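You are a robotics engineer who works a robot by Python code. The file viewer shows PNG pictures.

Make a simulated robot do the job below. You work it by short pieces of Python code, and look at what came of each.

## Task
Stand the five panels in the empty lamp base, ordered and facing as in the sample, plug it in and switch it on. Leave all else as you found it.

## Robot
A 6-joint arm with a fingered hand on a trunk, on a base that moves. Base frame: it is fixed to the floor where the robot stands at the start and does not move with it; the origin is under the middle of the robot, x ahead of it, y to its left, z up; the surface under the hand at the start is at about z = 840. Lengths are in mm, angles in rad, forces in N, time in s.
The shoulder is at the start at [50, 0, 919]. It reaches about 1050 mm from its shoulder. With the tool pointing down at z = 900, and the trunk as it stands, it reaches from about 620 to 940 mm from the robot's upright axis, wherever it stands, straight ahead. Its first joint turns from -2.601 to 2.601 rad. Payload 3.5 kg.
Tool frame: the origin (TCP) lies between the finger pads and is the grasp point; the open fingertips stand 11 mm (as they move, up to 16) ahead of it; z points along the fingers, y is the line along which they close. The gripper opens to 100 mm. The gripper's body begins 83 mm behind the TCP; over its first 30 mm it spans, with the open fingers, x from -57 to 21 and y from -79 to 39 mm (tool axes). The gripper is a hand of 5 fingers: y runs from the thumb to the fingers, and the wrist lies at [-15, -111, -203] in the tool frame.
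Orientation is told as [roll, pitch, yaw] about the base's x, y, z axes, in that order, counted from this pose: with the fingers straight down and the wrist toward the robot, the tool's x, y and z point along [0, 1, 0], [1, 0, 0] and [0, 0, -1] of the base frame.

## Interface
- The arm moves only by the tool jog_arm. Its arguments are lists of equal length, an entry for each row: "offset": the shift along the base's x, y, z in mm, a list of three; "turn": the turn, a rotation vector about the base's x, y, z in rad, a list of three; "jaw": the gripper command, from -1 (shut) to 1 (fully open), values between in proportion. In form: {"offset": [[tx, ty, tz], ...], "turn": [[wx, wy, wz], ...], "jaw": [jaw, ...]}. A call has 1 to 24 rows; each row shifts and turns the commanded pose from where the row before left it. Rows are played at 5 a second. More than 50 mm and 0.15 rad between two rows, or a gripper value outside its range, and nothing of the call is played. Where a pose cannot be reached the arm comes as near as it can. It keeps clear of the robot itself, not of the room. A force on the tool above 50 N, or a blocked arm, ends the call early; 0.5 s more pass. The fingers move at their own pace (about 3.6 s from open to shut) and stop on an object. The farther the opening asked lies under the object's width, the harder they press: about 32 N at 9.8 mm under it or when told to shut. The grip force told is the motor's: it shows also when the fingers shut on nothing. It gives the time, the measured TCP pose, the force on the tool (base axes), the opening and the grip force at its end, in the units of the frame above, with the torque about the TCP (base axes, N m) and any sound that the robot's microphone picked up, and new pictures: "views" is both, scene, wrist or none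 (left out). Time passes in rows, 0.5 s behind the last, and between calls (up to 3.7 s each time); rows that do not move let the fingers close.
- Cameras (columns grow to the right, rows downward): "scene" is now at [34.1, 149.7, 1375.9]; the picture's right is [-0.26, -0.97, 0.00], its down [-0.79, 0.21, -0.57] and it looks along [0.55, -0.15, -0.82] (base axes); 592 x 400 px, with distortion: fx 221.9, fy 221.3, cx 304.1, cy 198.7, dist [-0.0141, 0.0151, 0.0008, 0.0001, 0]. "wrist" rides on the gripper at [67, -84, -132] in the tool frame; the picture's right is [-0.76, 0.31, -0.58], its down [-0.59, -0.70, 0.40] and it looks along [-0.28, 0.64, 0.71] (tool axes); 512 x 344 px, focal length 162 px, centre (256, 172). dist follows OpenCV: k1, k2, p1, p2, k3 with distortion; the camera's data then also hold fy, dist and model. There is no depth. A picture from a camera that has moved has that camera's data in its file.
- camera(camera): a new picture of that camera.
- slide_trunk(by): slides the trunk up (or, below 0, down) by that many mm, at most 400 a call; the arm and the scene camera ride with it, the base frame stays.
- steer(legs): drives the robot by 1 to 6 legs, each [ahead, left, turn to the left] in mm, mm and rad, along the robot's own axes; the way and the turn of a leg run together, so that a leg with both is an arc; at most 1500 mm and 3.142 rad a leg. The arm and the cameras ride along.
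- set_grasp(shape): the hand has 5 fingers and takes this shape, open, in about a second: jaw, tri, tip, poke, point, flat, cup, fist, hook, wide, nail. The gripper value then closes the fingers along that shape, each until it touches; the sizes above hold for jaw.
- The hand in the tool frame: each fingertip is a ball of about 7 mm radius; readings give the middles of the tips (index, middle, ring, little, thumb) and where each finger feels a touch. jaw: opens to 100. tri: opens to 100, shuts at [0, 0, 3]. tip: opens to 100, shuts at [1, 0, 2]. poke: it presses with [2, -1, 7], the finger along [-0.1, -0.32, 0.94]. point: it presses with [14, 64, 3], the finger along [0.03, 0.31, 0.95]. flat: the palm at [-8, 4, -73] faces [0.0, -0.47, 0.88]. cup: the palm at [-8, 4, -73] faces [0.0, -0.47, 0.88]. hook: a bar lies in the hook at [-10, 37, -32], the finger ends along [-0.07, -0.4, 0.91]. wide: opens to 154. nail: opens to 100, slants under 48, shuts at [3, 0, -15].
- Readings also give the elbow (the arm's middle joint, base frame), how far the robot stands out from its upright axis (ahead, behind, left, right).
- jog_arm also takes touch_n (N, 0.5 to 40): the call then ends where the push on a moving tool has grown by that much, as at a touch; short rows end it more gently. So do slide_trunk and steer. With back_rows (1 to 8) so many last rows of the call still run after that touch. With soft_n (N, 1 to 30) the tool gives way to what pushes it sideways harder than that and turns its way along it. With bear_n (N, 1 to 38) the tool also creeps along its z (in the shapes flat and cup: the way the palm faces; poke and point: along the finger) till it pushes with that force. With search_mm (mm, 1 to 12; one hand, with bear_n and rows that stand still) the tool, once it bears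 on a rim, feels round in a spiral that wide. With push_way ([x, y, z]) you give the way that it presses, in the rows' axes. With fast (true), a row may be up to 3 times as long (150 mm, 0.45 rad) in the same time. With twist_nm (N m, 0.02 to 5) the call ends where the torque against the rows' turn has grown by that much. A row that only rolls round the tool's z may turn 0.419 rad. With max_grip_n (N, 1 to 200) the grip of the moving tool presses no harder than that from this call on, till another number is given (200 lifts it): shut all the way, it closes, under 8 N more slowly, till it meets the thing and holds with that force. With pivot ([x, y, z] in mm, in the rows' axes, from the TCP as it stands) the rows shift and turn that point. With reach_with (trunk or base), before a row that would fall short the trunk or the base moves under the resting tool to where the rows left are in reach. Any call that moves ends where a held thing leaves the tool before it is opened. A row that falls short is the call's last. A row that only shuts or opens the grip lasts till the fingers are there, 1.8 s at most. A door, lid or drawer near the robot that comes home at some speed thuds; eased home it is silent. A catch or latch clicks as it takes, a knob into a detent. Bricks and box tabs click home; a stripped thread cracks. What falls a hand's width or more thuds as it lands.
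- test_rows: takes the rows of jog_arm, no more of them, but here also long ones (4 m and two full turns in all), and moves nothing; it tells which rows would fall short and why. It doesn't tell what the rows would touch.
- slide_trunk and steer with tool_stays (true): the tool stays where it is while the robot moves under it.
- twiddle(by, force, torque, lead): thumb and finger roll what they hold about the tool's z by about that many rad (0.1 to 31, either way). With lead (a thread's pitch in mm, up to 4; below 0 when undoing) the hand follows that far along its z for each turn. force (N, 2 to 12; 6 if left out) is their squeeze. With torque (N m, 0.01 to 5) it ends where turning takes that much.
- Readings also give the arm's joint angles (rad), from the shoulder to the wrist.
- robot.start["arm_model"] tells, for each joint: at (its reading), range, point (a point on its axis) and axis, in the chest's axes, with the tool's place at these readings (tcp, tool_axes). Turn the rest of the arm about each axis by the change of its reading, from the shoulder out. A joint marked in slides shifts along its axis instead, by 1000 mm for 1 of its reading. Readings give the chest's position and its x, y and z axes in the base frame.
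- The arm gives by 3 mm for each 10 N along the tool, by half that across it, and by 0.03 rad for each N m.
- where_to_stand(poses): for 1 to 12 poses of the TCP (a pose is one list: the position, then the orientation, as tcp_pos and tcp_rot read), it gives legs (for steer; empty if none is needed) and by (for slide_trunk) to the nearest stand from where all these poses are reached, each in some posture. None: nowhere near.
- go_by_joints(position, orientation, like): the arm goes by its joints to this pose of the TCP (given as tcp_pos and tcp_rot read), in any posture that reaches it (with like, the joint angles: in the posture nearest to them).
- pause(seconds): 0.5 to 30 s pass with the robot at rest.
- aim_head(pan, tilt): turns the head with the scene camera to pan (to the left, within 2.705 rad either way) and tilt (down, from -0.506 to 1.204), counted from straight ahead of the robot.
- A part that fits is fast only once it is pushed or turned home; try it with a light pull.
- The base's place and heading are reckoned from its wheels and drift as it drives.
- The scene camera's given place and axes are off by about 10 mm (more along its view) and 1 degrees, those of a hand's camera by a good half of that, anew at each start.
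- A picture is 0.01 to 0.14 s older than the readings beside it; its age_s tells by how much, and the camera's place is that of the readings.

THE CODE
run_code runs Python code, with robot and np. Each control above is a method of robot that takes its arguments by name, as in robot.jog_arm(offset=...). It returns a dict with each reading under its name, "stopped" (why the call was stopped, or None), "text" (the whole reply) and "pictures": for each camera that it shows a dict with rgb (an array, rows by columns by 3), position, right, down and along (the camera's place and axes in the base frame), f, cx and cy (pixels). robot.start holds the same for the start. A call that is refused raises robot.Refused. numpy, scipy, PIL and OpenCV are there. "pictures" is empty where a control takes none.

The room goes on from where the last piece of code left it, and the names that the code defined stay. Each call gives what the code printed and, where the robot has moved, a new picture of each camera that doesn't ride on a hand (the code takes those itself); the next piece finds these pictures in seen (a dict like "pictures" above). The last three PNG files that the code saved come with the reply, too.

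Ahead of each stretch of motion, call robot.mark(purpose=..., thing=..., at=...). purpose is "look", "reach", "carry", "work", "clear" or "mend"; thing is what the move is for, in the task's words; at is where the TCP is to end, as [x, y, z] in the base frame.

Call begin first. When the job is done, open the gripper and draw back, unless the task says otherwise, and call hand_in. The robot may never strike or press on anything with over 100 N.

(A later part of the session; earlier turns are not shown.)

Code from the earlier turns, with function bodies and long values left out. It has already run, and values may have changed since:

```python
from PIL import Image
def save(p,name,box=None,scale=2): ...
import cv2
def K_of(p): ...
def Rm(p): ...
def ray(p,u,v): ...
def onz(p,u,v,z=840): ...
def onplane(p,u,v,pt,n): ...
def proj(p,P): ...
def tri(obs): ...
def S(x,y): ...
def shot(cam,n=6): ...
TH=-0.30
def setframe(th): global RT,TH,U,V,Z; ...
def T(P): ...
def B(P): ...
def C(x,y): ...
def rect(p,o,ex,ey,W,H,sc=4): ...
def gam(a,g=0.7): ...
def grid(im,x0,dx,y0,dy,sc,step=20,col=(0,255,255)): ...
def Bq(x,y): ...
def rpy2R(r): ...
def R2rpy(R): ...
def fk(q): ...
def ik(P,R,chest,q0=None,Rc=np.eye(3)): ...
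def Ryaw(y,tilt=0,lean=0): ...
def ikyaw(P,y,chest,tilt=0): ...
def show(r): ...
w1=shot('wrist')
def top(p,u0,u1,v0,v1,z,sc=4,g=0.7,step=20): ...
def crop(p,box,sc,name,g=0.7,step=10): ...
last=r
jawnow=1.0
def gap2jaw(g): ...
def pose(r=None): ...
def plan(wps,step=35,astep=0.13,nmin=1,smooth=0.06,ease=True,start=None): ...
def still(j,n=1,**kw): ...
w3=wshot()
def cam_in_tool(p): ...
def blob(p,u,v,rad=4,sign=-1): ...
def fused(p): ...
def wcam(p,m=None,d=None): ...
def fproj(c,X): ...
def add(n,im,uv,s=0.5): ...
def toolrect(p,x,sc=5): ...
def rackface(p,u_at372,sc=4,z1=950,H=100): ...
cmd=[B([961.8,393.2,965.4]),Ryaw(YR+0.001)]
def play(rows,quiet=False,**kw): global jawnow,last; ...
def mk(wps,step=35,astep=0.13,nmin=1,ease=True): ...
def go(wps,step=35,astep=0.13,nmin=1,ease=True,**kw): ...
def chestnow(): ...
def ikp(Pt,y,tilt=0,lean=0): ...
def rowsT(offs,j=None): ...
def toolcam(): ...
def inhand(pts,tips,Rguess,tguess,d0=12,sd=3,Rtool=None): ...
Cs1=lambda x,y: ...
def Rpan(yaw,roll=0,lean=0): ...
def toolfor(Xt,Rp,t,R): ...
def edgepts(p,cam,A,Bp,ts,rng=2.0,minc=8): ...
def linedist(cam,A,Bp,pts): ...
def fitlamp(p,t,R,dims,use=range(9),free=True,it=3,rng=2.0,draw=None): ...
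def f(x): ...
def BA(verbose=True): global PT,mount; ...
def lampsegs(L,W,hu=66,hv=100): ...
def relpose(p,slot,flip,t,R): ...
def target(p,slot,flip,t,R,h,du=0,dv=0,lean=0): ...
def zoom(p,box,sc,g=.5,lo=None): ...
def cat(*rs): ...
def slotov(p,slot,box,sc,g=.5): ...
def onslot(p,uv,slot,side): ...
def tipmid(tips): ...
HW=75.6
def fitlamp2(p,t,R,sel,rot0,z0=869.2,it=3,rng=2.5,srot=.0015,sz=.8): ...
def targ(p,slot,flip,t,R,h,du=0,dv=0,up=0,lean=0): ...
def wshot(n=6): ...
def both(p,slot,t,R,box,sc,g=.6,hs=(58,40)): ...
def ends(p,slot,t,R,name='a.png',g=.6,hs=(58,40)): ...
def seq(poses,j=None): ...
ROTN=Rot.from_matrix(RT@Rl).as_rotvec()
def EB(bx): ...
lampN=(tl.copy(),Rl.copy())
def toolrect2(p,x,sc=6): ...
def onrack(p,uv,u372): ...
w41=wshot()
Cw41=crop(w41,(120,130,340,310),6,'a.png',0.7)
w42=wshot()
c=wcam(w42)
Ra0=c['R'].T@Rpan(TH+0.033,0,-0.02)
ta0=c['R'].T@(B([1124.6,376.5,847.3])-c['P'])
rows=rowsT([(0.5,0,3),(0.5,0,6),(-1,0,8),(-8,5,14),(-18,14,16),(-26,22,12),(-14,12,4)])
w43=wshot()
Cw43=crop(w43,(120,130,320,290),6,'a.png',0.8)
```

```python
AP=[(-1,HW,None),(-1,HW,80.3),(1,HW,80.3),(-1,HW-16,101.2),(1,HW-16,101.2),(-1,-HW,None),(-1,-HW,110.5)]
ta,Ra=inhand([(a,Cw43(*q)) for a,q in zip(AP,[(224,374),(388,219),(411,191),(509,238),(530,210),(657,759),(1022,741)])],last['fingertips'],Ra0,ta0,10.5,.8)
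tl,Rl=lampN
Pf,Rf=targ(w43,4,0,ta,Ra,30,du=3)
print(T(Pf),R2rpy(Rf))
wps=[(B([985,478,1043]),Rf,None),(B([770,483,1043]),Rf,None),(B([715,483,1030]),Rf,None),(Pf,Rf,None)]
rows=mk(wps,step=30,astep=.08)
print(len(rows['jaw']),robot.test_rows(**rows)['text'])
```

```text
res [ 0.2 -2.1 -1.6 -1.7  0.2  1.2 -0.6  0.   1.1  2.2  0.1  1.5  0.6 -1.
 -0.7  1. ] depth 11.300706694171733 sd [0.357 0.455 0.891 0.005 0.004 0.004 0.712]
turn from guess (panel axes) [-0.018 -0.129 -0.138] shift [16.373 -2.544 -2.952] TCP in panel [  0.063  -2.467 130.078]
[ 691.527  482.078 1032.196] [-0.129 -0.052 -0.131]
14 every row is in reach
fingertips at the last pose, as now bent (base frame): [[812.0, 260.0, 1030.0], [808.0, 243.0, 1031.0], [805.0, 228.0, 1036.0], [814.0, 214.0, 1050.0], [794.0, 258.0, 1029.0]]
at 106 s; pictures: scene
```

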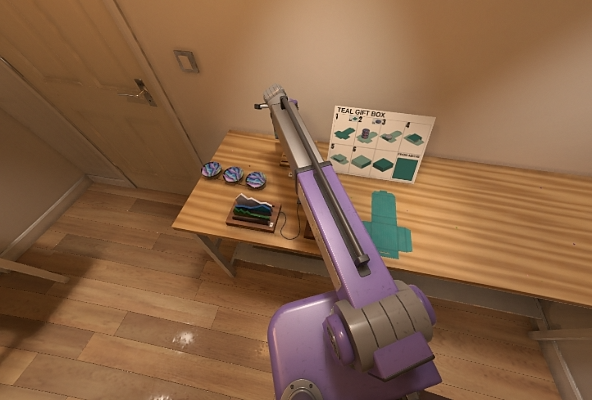

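```python
Pf,Rf=targ(w43,4,0,ta,Ra,30,du=4)
rows=plan([(B([985,478,1046]),Rf,None),(B([780,483,1046]),Rf,None),(Pf+B([26,0,6]),Rf,None)],30,.08,ease=False,start=(cmd[0],cmd[1],jawnow))
rows=cat(rows,rowsT([(-17,0,-3.5),(-9,0,-2.5)]))
play(rows)
w44=wshot()
Cw44=crop(w44,(120,130,320,290),6,'a.png',0.8)
Image.fromarray(slotov(w44,4,(60,110,310,344),5,.6)).save('b.png')
```

```text
{'stopped': None, 'time_s': 109.7, 'tcp_pos': [804.0, 256.4, 1032.2], 'tcp_rot': [-0.133, -0.056, -0.134], 'wrist_force': [0.6, 0.4, -2.4], 'wrist_torque': [0.05, -0.01, 0.0], 'finger_gap': 0.0, 'finger_force': 19.9, 'joint angles': [-0.511, 1.637, 0.0, 0.021, -0.599, -1.236, 0.834], 'chest position': [239.4, -29.5, 1198.0], 'robot x, y, heading': [239.8, -30.2, 0.141]}
T [ 692.319  482.547 1032.2  ]
touch [[8.8, 1.3, 1.8], [-10.9, 2.2, 3.4], [-27.7, 2.1, 0.2], None, [-0.8, -6.9, 2.6]]
joints allow a turn about the tool's z of [1.222, -1.745]
cmd [ 692.527  482.079 1032.193] meas-cmd [-0.208  0.468  0.007] [-0.005 -0.004 -0.004] tips [[8.1, 4.4, 2.1], [-11.2, 6.6, 3.8], [-27.3, 7.2, 0.6], [-42.7, 12.7, -10.5], [-0.9, -11.2, 4.0]]
at 110 s; pictures: scene, a.png, b.png
```

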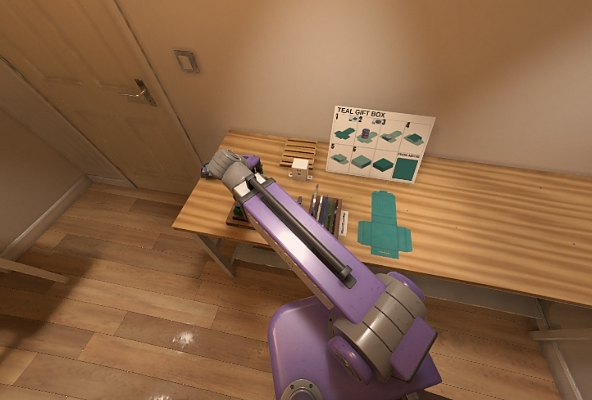

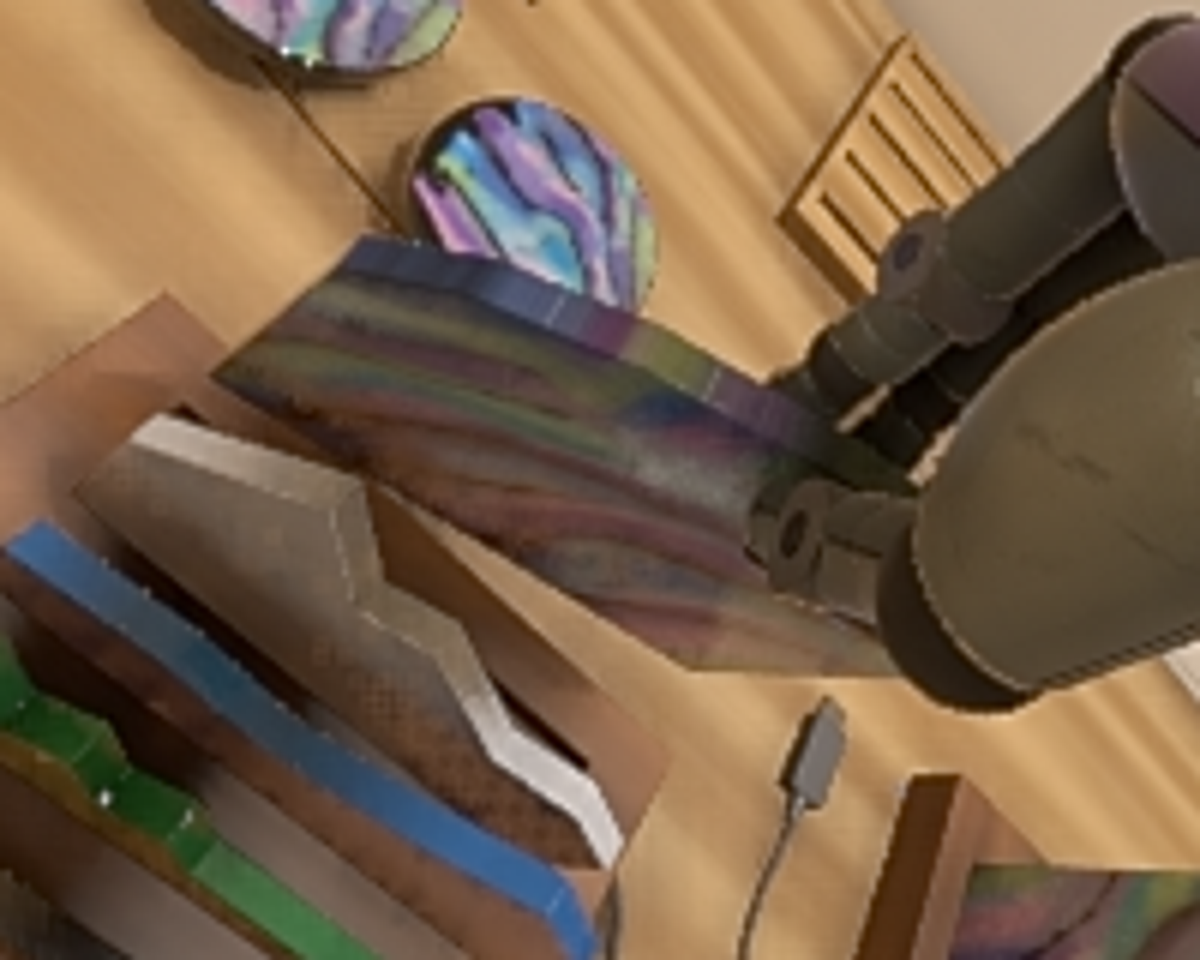

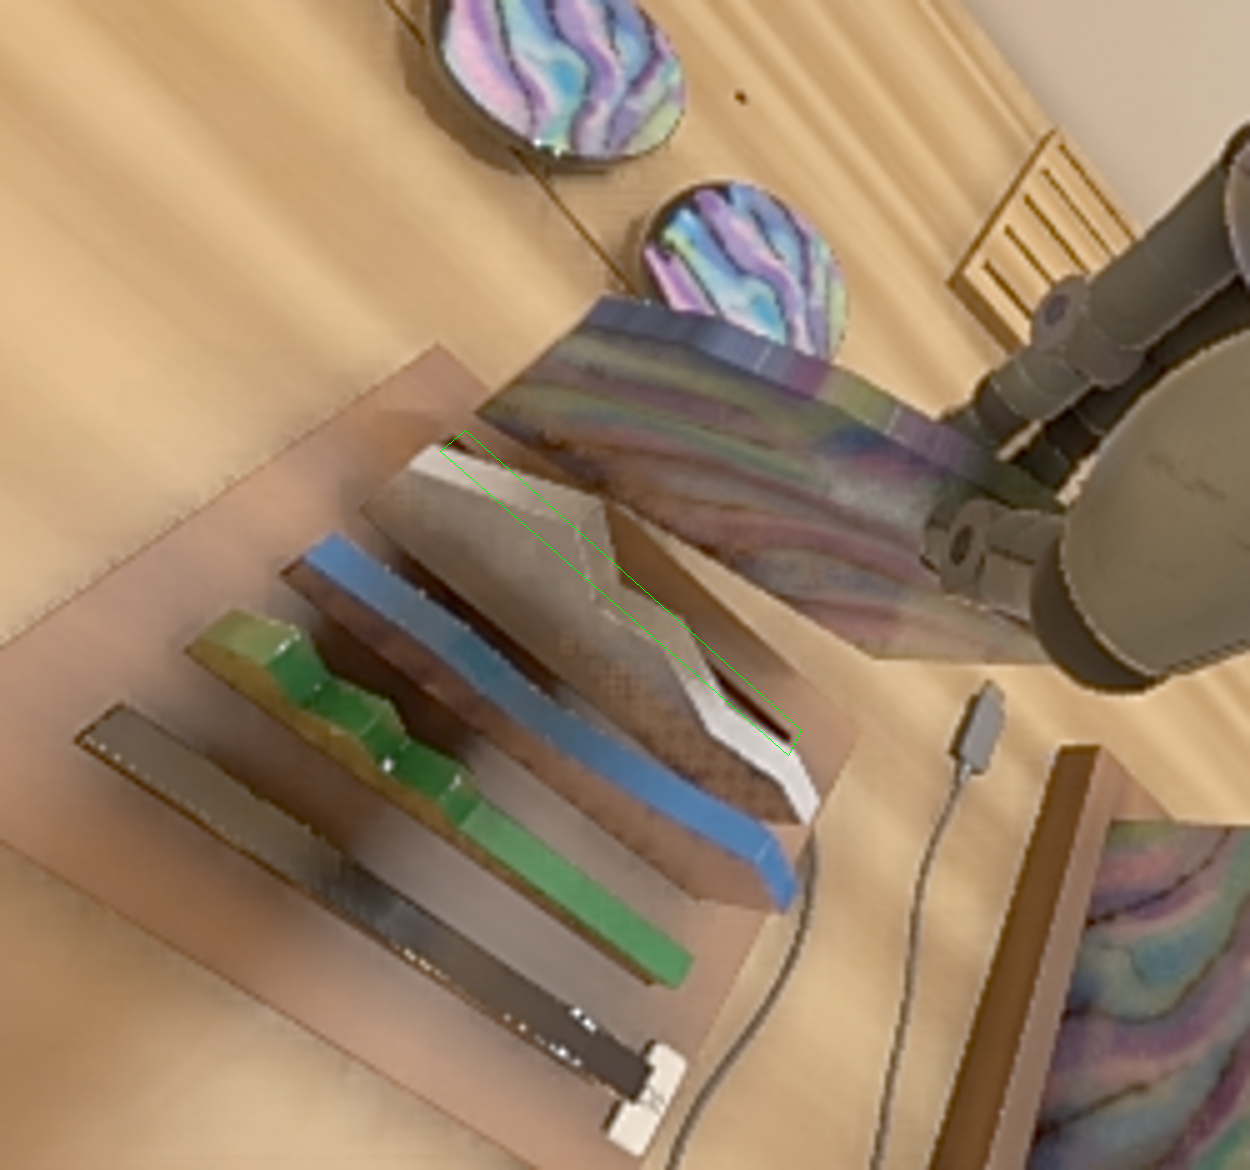

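```python
selA={20:None,21:(.3,.62),22:(.03,.55),23:None,3:None,0:(.5,.97),17:(.03,.25)}
tl,Rl=fitlamp2(w44,tl,Rl,selA,ROTN,z0=868.3)
ta,Ra=inhand([(a,Cw44(*q)) for a,q in zip(AP,[(211,376),(338,268),(362,232),(476,287),(497,257),(690,670)])],last['fingertips'],Ra,ta,10.7,.5)
d,a=relpose(w44,4,0,ta,Ra)
P,R=targ(w44,4,0,ta,Ra,16,dv=1,up=.02)
print(T(P-cmd[0]),R2rpy(R))
go([(P,R,None)],step=7,astep=.07)
w45=wshot()
tl,Rl=fitlamp2(w45,tl,Rl,{k:v for k,v in selA.items() if k not in (22,17)},ROTN,z0=868.3)
relpose(w45,4,0,ta,Ra);bx=ends(w45,4,ta,Ra,hs=(91,121),g=.7)
Cw45=crop(w45,(120,130,320,290),6,'b.png',0.7)
```

```text
lamp [642.551 483.434 865.478] rot [-4.569  5.361  1.083] n 76 med px 0.29342889416293305
res [-1.1 -0.6  0.4 -1.6  1.   0.5 -1.1  1.5 -0.2  0.1  1.1  0.5 -1.   0.3] depth 10.858330760104172 sd [0.372 0.515 1.103 0.005 0.004 0.005 0.49 ]
turn from guess (panel axes) [ 0.024 -0.104  0.197] shift [10.306  3.287  2.19 ] TCP in panel [  2.37   -1.946 128.39 ]
panel rel slot: d [15.303  2.707 39.165] ang [ 0.018 -0.111  0.195]
[ -1.822   1.997 -21.081] [-0.161  0.059 -0.327]
{'stopped': None, 'time_s': 111.2, 'tcp_pos': [801.9, 257.2, 1010.9], 'tcp_rot': [-0.165, 0.054, -0.327], 'wrist_force': [0.3, -0.3, -1.5], 'wrist_torque': [-0.01, 0.02, -0.01], 'finger_gap': 0.0, 'finger_force': 19.9, 'joint angles': [-0.513, 1.613, 0.0, 0.058, -0.578, -1.405, 0.967], 'chest position': [239.4, -29.5, 1198.0], 'robot x, y, heading': [239.8, -30.2, 0.141]}
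T [ 690.077  482.69  1010.9  ]
touch [[7.7, 2.2, 1.1], [-11.6, 1.8, 4.0], [-28.1, 2.6, -0.4], None, [0.2, -5.7, 3.0]]
joints allow a turn about the tool's z of [1.047, -1.745]
cmd [ 690.705  484.076 1011.112] meas-cmd [-0.629 -1.386 -0.212] [-0.006 -0.003  0.   ] tips [[8.4, 6.3, 2.0], [-11.2, 6.6, 3.8], [-27.3, 7.2, 0.6], [-42.1, 8.0, -12.5], [0.8, -10.7, 3.1]]
lamp [642.282 482.522 867.624] rot [-4.486  3.892  1.28 ] n 70 med px 0.19881459441725627
panel rel slot: d [-0.307 -1.636 15.202] ang [-0.021  0.001  0.001]
at 111 s; pictures: scene, a.png, b.png
```

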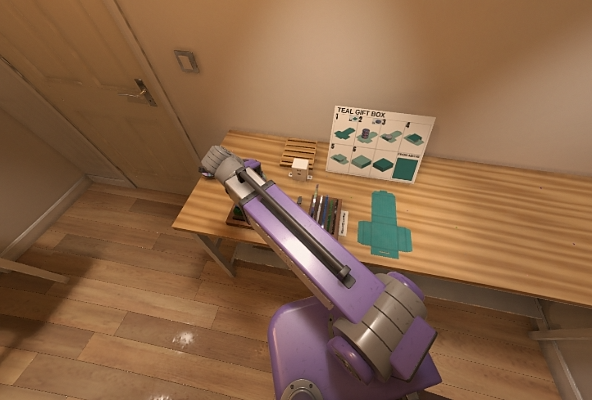

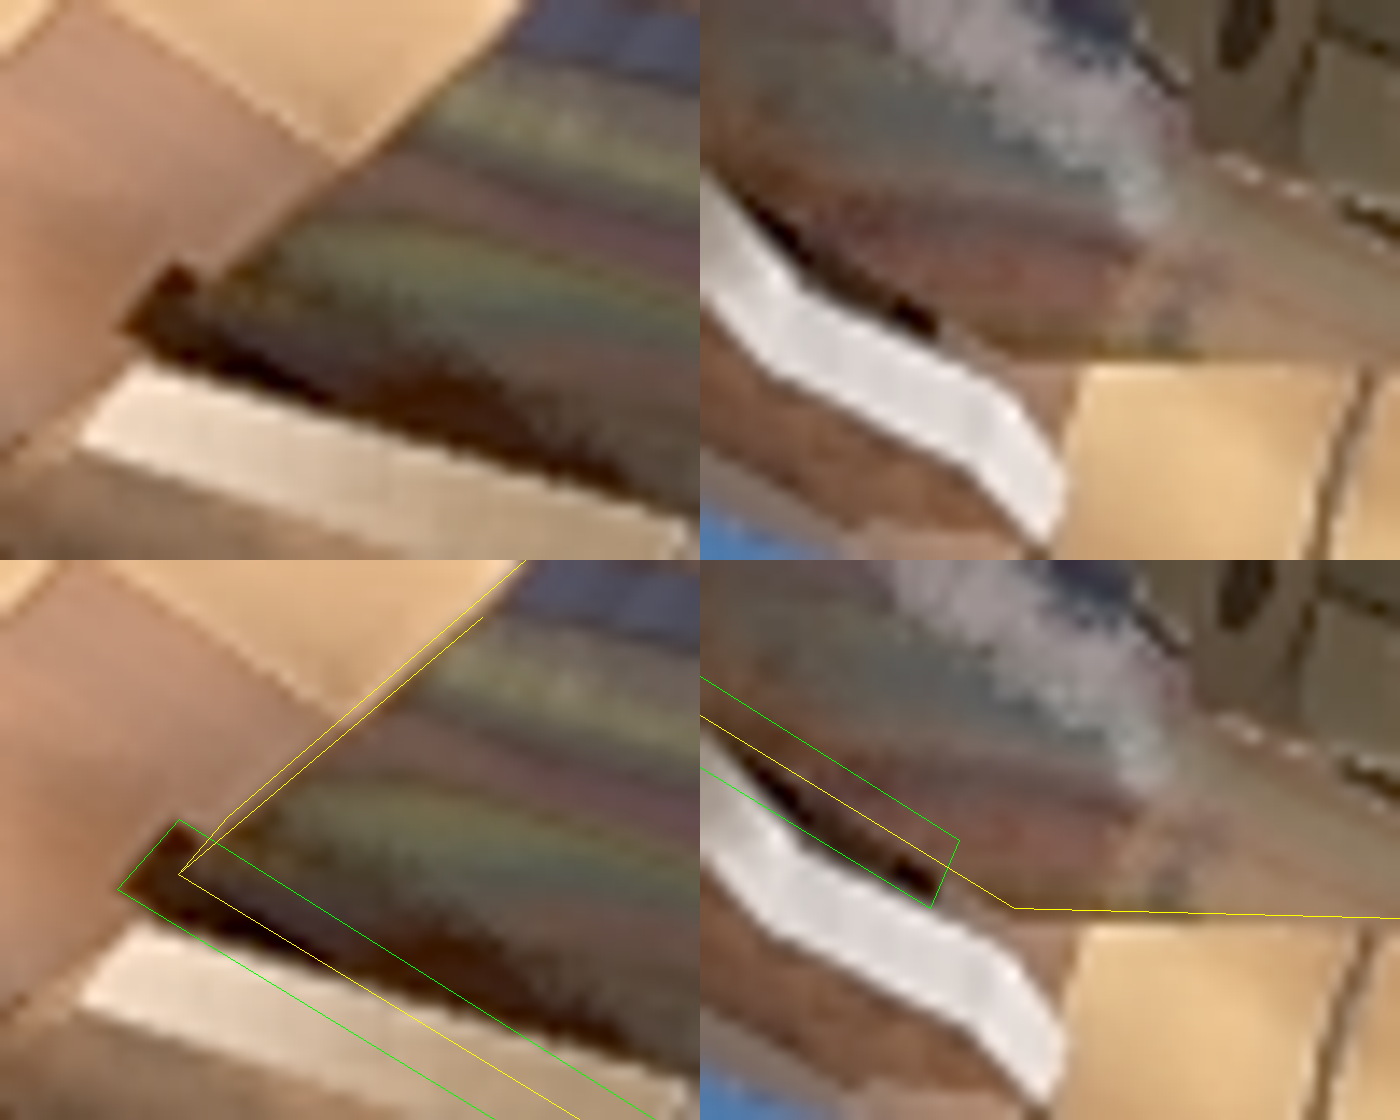

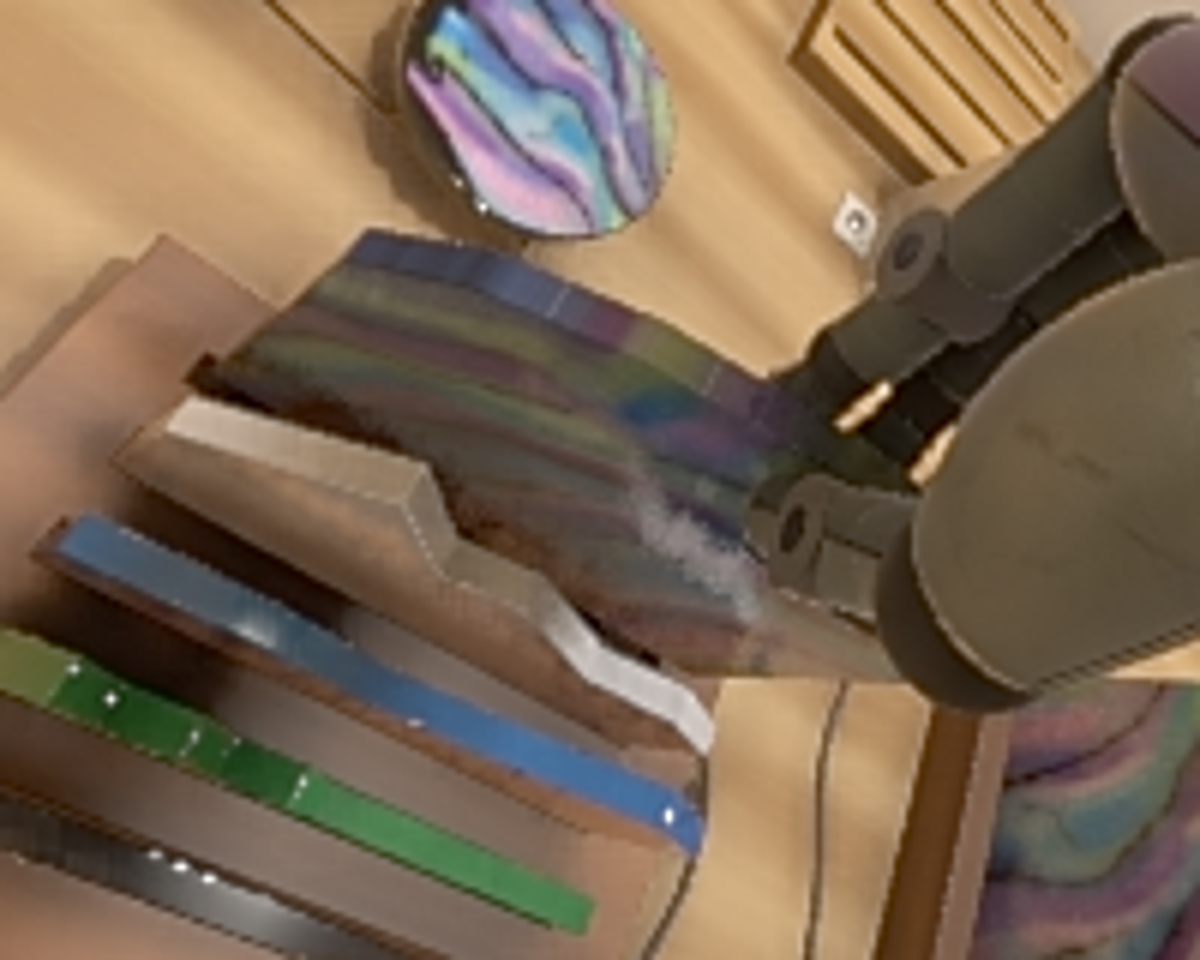

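```python
En,Ef=EB(bx)
selA2={19:None,15:None,11:None,20:None,21:(.35,.6),22:(.82,.98),18:None}
selA2.pop(15);selA2.pop(18);selA2.pop(11)
tl,Rl=fitlamp2(w45,tl,Rl,{**selA2,23:None},ROTN,z0=868.3,rng=1.2)
ta,Ra=inhand(list(zip(AP,[En(183,320),Cw45(343,263),Cw45(367,228),Cw45(480,283),Cw45(502,254),Ef(1013,359)])),last['fingertips'],Ra,ta,10.7,.5)
d,a=relpose(w45,4,0,ta,Ra)
P,R=targ(w45,4,0,ta,Ra,2.5,dv=1,up=.02)
print(T(P-cmd[0]),R2rpy(R))
go([(P,R,None)],step=7,astep=.07)
w46=wshot()
tl,Rl=fitlamp2(w46,tl,Rl,{**selA2,23:None},ROTN,z0=868.3)
d,a=relpose(w46,4,0,ta,Ra);bx=ends(w46,4,ta,Ra,hs=(91,121),g=.5)
```

```text
lamp [642.449 482.509 868.254] rot [-5.148  4.396  2.167] n 63 med px 0.20029243549967146
res [-0.7 -0.4  0.1 -1.1  0.7  0.8 -0.6  1.1 -0.1 -0.5  0.6  0.3 -0.6  0.2] depth 10.797316839629717 sd [0.37  0.508 1.079 0.005 0.004 0.005 0.489]
turn from guess (panel axes) [-0.002  0.012 -0.006] shift [-0.963 -0.265  1.035] TCP in panel [  1.856  -1.889 127.382]
panel rel slot: d [-1.444 -1.913 15.634] ang [-0.022  0.012 -0.006]
[ -0.173   0.569 -11.59 ] [-0.158  0.047 -0.321]
{'stopped': None, 'time_s': 113.0, 'tcp_pos': [803.4, 258.3, 1000.5], 'tcp_rot': [-0.158, 0.049, -0.319], 'wrist_force': [0.4, 0.0, -1.1], 'wrist_torque': [-0.01, -0.01, -0.02], 'finger_gap': 0.0, 'finger_force': 19.9, 'joint angles': [-0.515, 1.592, 0.0, 0.054, -0.579, -1.375, 0.977], 'chest position': [239.4, -29.5, 1198.0], 'robot x, y, heading': [239.8, -30.2, 0.141]}
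T [ 691.184  484.184 1000.5  ]
touch [[9.6, 3.0, 1.7], [-10.8, 2.1, 3.7], [-27.0, 1.6, 0.4], None, [0.2, -5.0, 3.0]]
joints allow a turn about the tool's z of [1.047, -1.92]
cmd [690.532 484.646 999.523] meas-cmd [ 0.653 -0.461  0.977] [0.    0.002 0.002] tips [[9.2, 6.8, 1.7], [-11.2, 7.8, 3.9], [-27.3, 8.0, -0.1], [-43.2, 4.9, -11.7], [1.0, -10.2, 2.7]]
lamp [642.974 482.754 867.92 ] rot [-4.73   4.393  0.41 ] n 59 med px 0.12229966948951601
panel rel slot: d [-1.225  0.191  5.487] ang [-0.015  0.005  0.004]
at 113 s; pictures: scene, a.png
```

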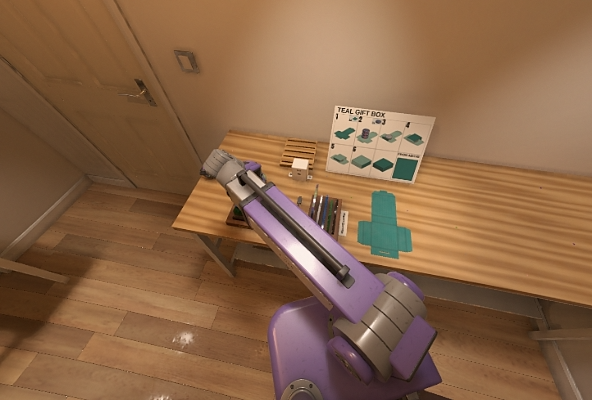

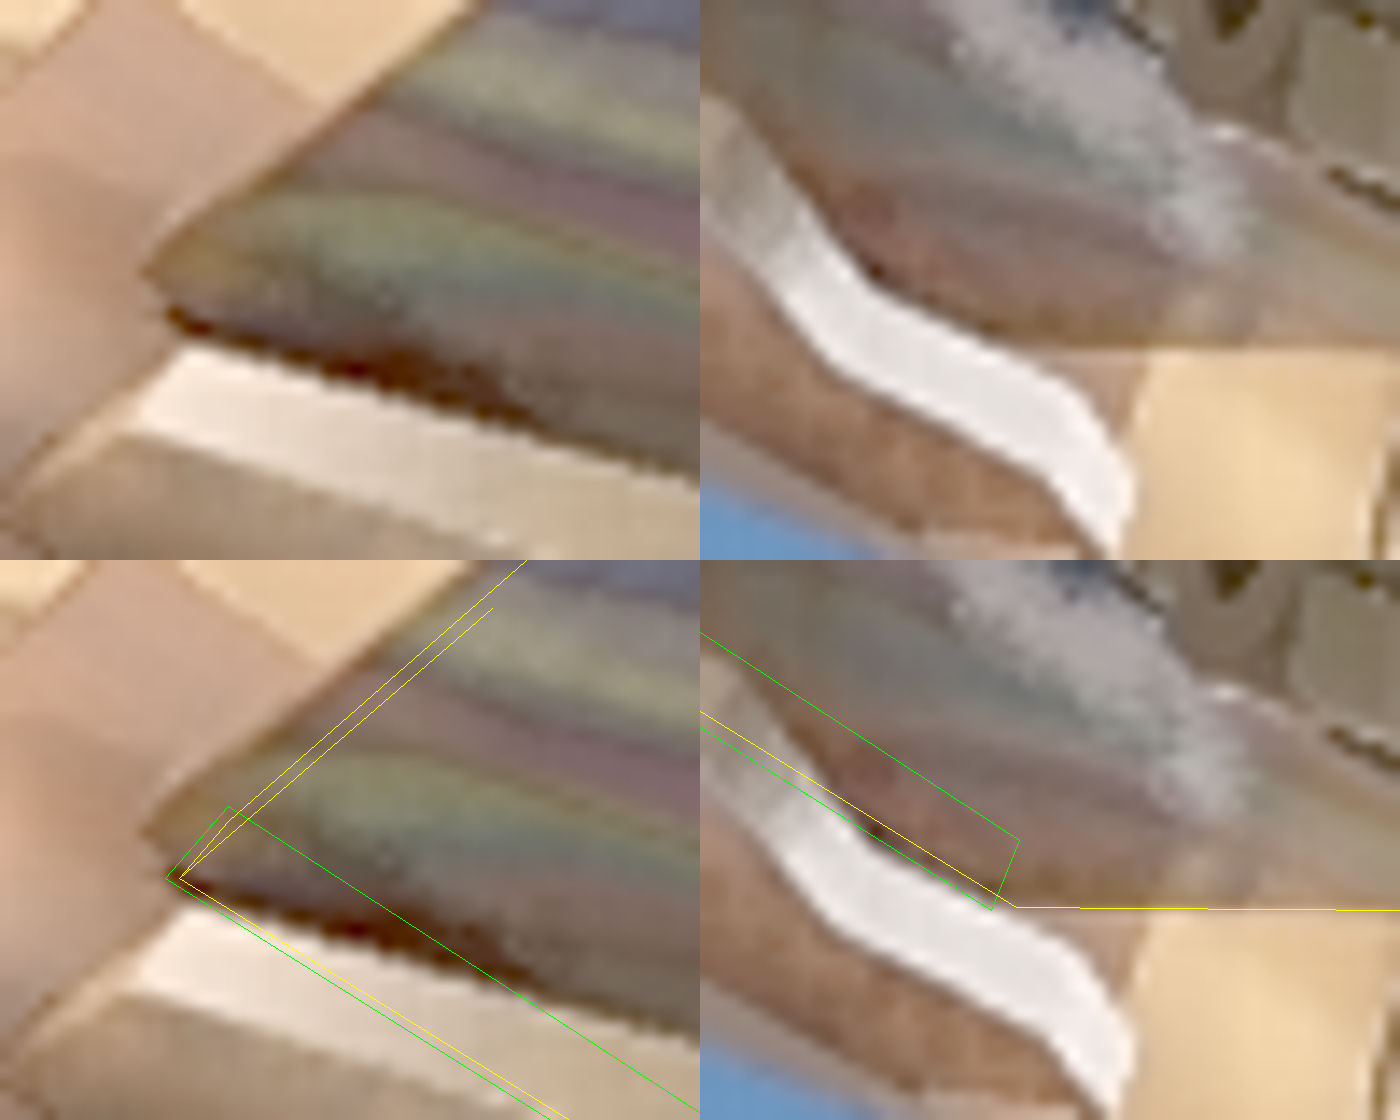

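```python
Cw46=crop(w46,(140,155,290,260),9,'b.png',0.6)
Cw45b=crop(w45,(140,155,290,260),9,'a.png',0.6)
```

```text
at 113 s; pictures: b.png, a.png
```

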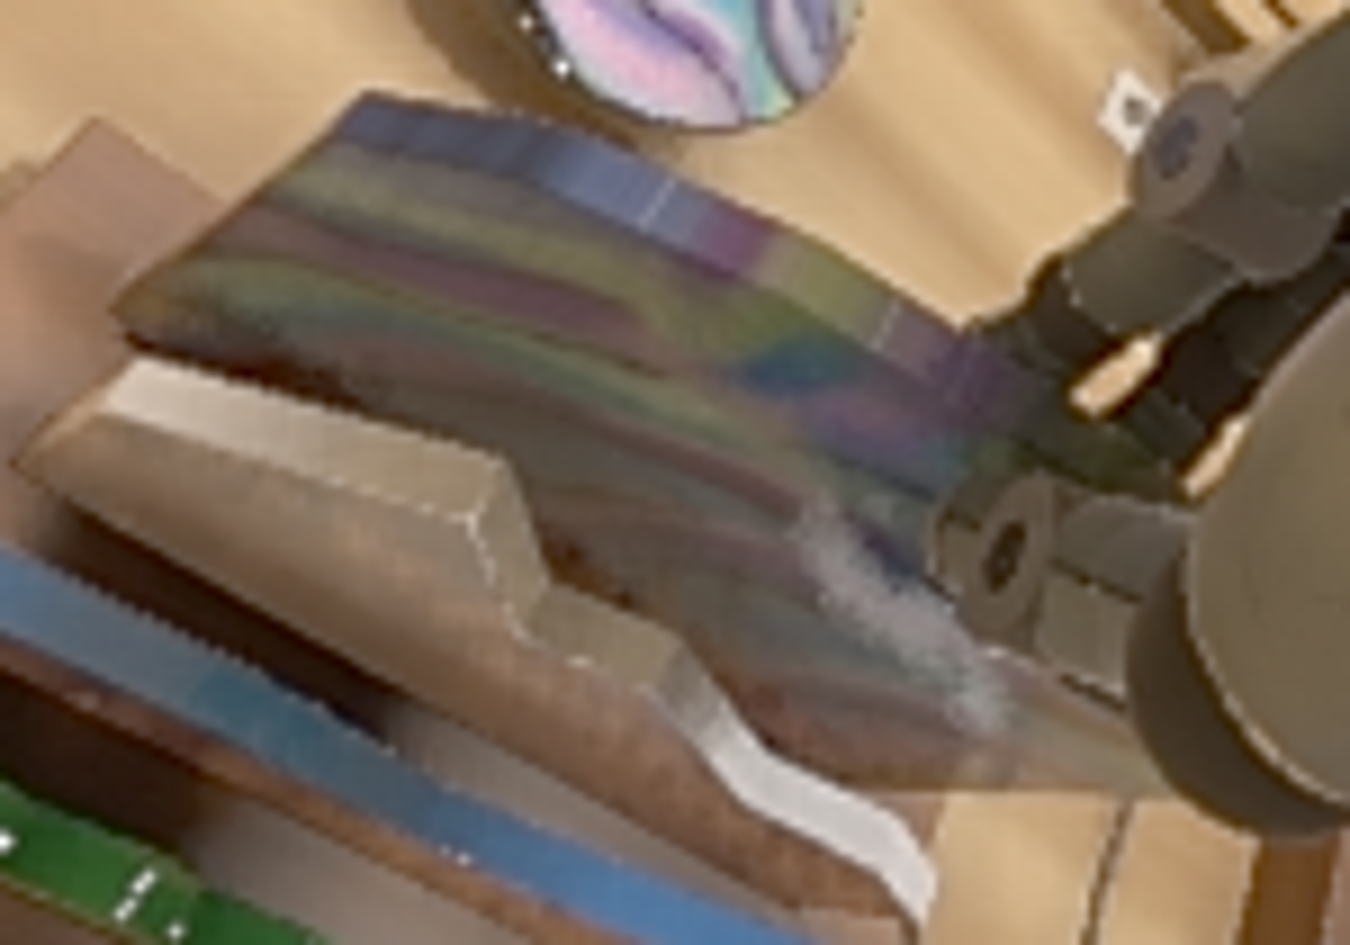

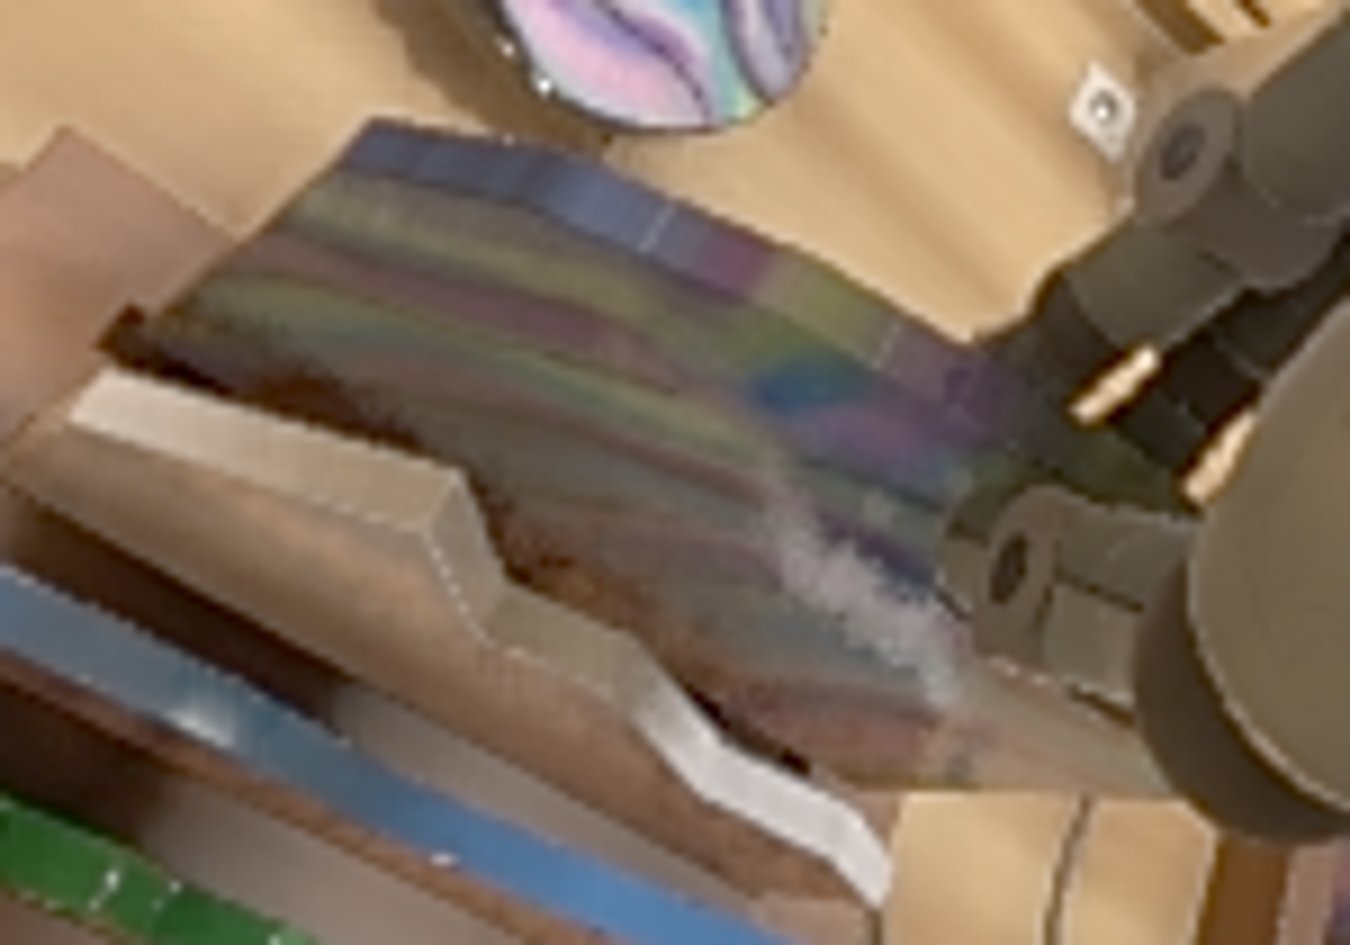

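```python
def flow(p,q,pts,rad=6):
    a=np.asarray(p['rgb'],np.float32).mean(2);b=np.asarray(q['rgb'],np.float32).mean(2)
    a=np.clip(a*1.5,0,255).astype(np.uint8);b=np.clip(b*1.5,0,255).astype(np.uint8)
    P0=np.array(pts,np.float32).reshape(-1,1,2);P1,st,e=cv2.calcOpticalFlowPyrLK(a,b,P0,None,winSize=(2*rad+1,2*rad+1),maxLevel=1);return (P1-P0)[:,0]
last=robot.pause(seconds=1.5);print(last['fingertips'],last['finger_force'])
w47=wshot()
print(flow(w46,w47,[Cw46(365,95),Cw46(660,200),Cw46(885,330)]))
Cw47=crop(w47,(140,155,290,260),9,'b.png',0.6)
```

```text
[[9.2, 6.8, 1.7], [-11.2, 7.8, 3.9], [-27.3, 8.0, -0.1], [-43.2, 4.9, -11.7], [1.0, -10.2, 2.7]] 19.9
[[-0.007 -0.047]
 [-0.068 -0.104]
 [-0.026 -0.037]]
at 115 s; pictures: scene, b.png
```

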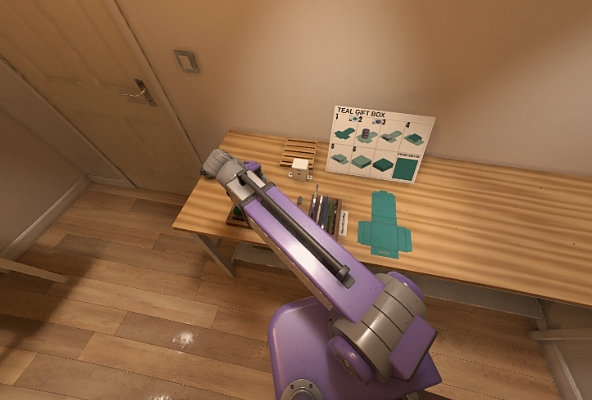

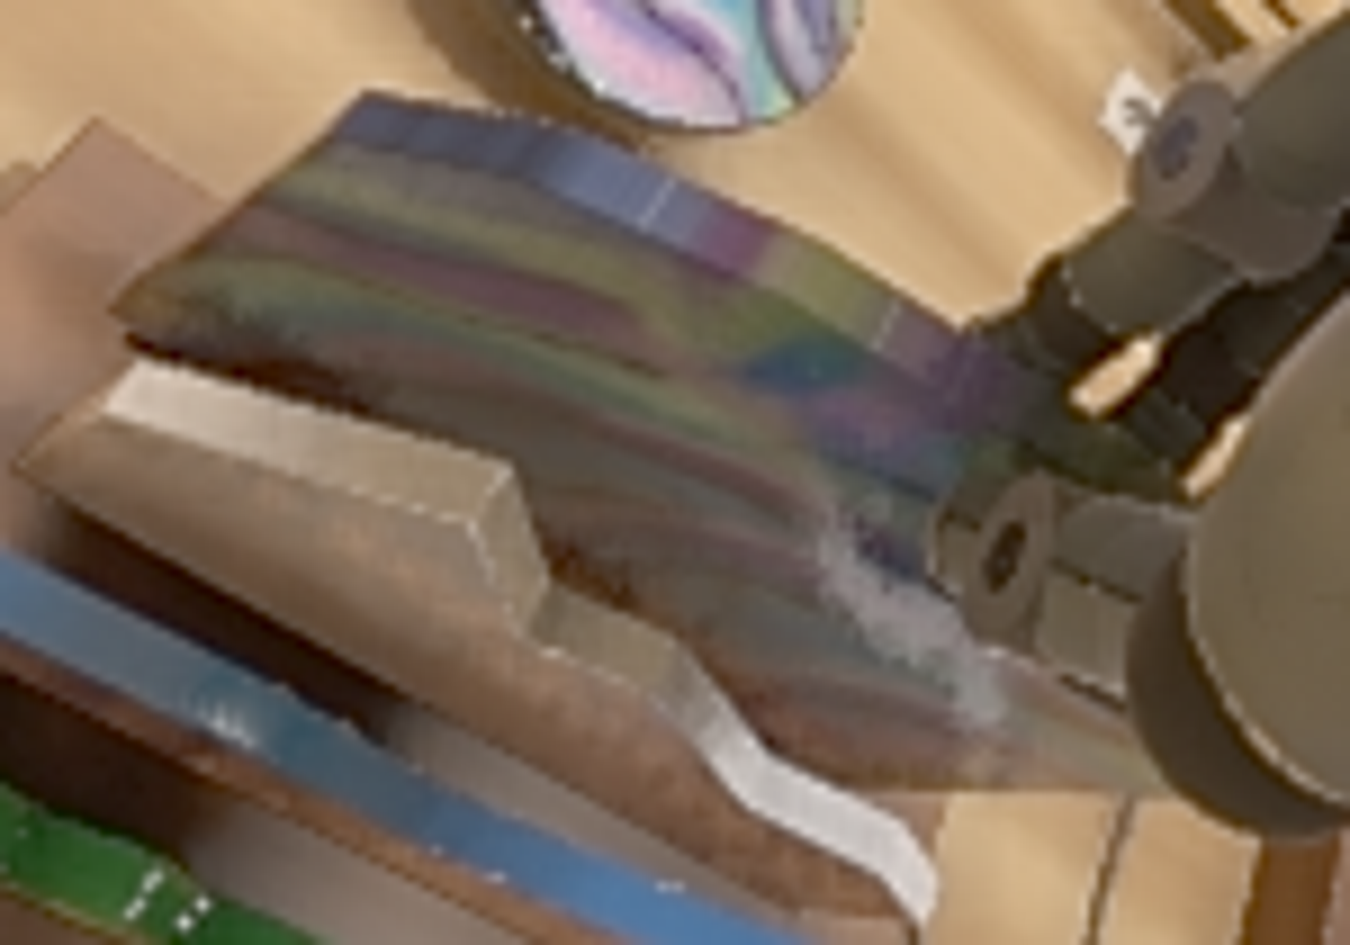

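```python
tl,Rl=fitlamp2(w47,tl,Rl,{20:None,21:(.35,.6),22:(.85,.98),23:None},ROTN,z0=868.3)
fx=Cw47(845,790)
for k in range(3):
    ta,Ra=inhand(list(zip(AP,[Cw47(106,310),Cw47(327,145),Cw47(365,90),Cw47(530,173),Cw47(567,128),fx])),last['fingertips'],Ra,ta,10.7,.5)
    fx=(fproj(toolcam(),ta+Ra@[-3.5,-HW,0])[0,0],fx[1])
d,a=relpose(w47,4,0,ta,Ra);print('near',d+np.cross(a,[0,HW,0]),'far',d+np.cross(a,[0,-HW,0]))
bx=ends(w47,4,ta,Ra,hs=(91,121),g=.5)
```

```text
lamp [643.01  482.626 868.003] rot [-4.663  4.379  0.843] n 59 med px 0.18681926430047716
res [ 1.1  1.7 -0.8 -2.4 -0.3  0.2  0.7  1.1  0.3  0.  -0.9 -0.8  0.6 -0.5] depth 10.45435431027296 sd [0.36  0.496 1.045 0.005 0.004 0.005 0.489]
turn from guess (panel axes) [ 0.019  0.006 -0.01 ] shift [-0.839  4.657  2.263] TCP in panel [  2.033  -4.138 125.235]
res [ 0.9  1.5 -0.8 -2.5 -0.3  0.2  0.6  1.1  0.3  0.1 -0.8 -0.7  0.5 -0.4] depth 10.48893153558634 sd [0.361 0.497 1.047 0.005 0.004 0.005 0.489]
turn from guess (panel axes) [ 0.002  0.001 -0.002] shift [ 0.02   0.09  -0.576] TCP in panel [  1.925  -4.034 125.819]
res [ 0.8  1.4 -0.7 -2.5 -0.2  0.3  0.5  1.2  0.2  0.2 -0.6 -0.6  0.4 -0.4] depth 10.517306813418758 sd [0.361 0.498 1.048 0.005 0.004 0.005 0.489]
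turn from guess (panel axes) [ 0.001  0.001 -0.002] shift [ 0.017  0.074 -0.472] TCP in panel [  1.837  -3.948 126.297]
panel rel slot: d [-1.732  5.406  6.06 ] ang [ 0.007  0.012 -0.011]
near [-0.936  5.406  6.576] far [-2.528  5.406  5.543]
at 115 s; pictures: a.png
```

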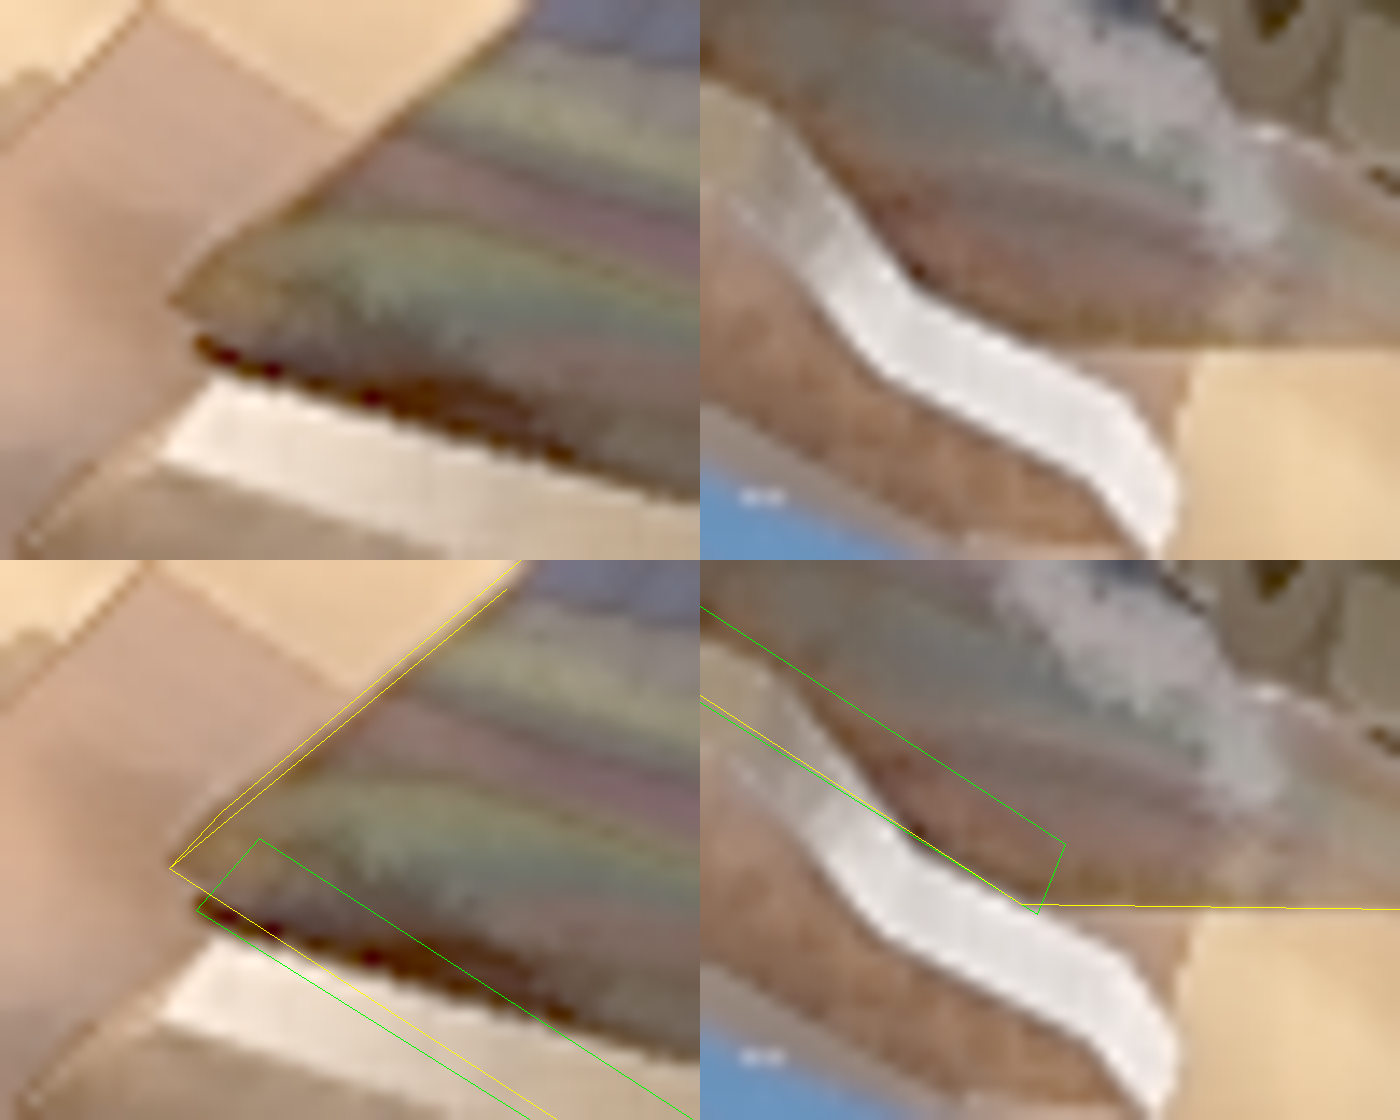

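```python
P,R=targ(w47,4,0,ta,Ra,3,du=-1.0,dv=1.4,up=.02)
print(T(P-cmd[0]),R2rpy(R))
go([(P,R,None)],step=3,astep=.02,ease=False)
w48=wshot()
selA3={20:None,21:(.35,.6),22:(.85,.98),23:None}
tl,Rl=fitlamp2(w48,tl,Rl,selA3,ROTN,z0=868.3)
d,a=relpose(w48,4,0,ta,Ra);print('near',d+np.cross(a,[0,HW,0]),'far',d+np.cross(a,[0,-HW,0]))
print(flow(w47,w48,[Cw46(365,95),Cw46(660,200),Cw46(885,330)]))
bx=ends(w48,4,ta,Ra,hs=(91,121),g=.5)
```

```text
[-0.798 -3.381 -1.412] [-0.184  0.034 -0.311]
{'stopped': None, 'time_s': 115.3, 'tcp_pos': [801.0, 255.7, 1000.1], 'tcp_rot': [-0.187, 0.033, -0.308], 'wrist_force': [-0.5, -0.1, -2.6], 'wrist_torque': [0.02, 0.04, 0.0], 'finger_gap': 0.0, 'finger_force': 20.0, 'joint angles': [-0.522, 1.587, 0.0, 0.054, -0.606, -1.381, 0.965], 'chest position': [239.4, -29.5, 1198.0], 'robot x, y, heading': [239.8, -30.2, 0.141]}
T [ 689.66   480.991 1000.1  ]
touch [[8.8, 1.0, 2.5], [-10.9, 1.7, 4.6], [-26.7, 1.2, -0.2], None, [1.3, -5.3, 2.9]]
joints allow a turn about the tool's z of [1.047, -1.745]
cmd [689.734 481.265 998.11 ] meas-cmd [-0.074 -0.274  1.99 ] [-0.003  0.     0.003] tips [[9.2, 6.8, 1.7], [-11.2, 7.8, 3.9], [-27.3, 8.0, -0.1], [-43.2, 4.9, -11.7], [1.0, -10.2, 2.7]]
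lamp [642.28  482.221 868.632] rot [-5.13   4.374  0.846] n 59 med px 0.20043668044823207
panel rel slot: d [ 0.072 -1.53   4.798] ang [-0.023 -0.002  0.003]
near [-0.151 -1.53   3.089] far [ 0.295 -1.53   6.508]
[[-0.058  0.06 ]
 [-2.76  -1.069]
 [-0.047 -0.057]]
at 115 s; pictures: scene, a.png
```

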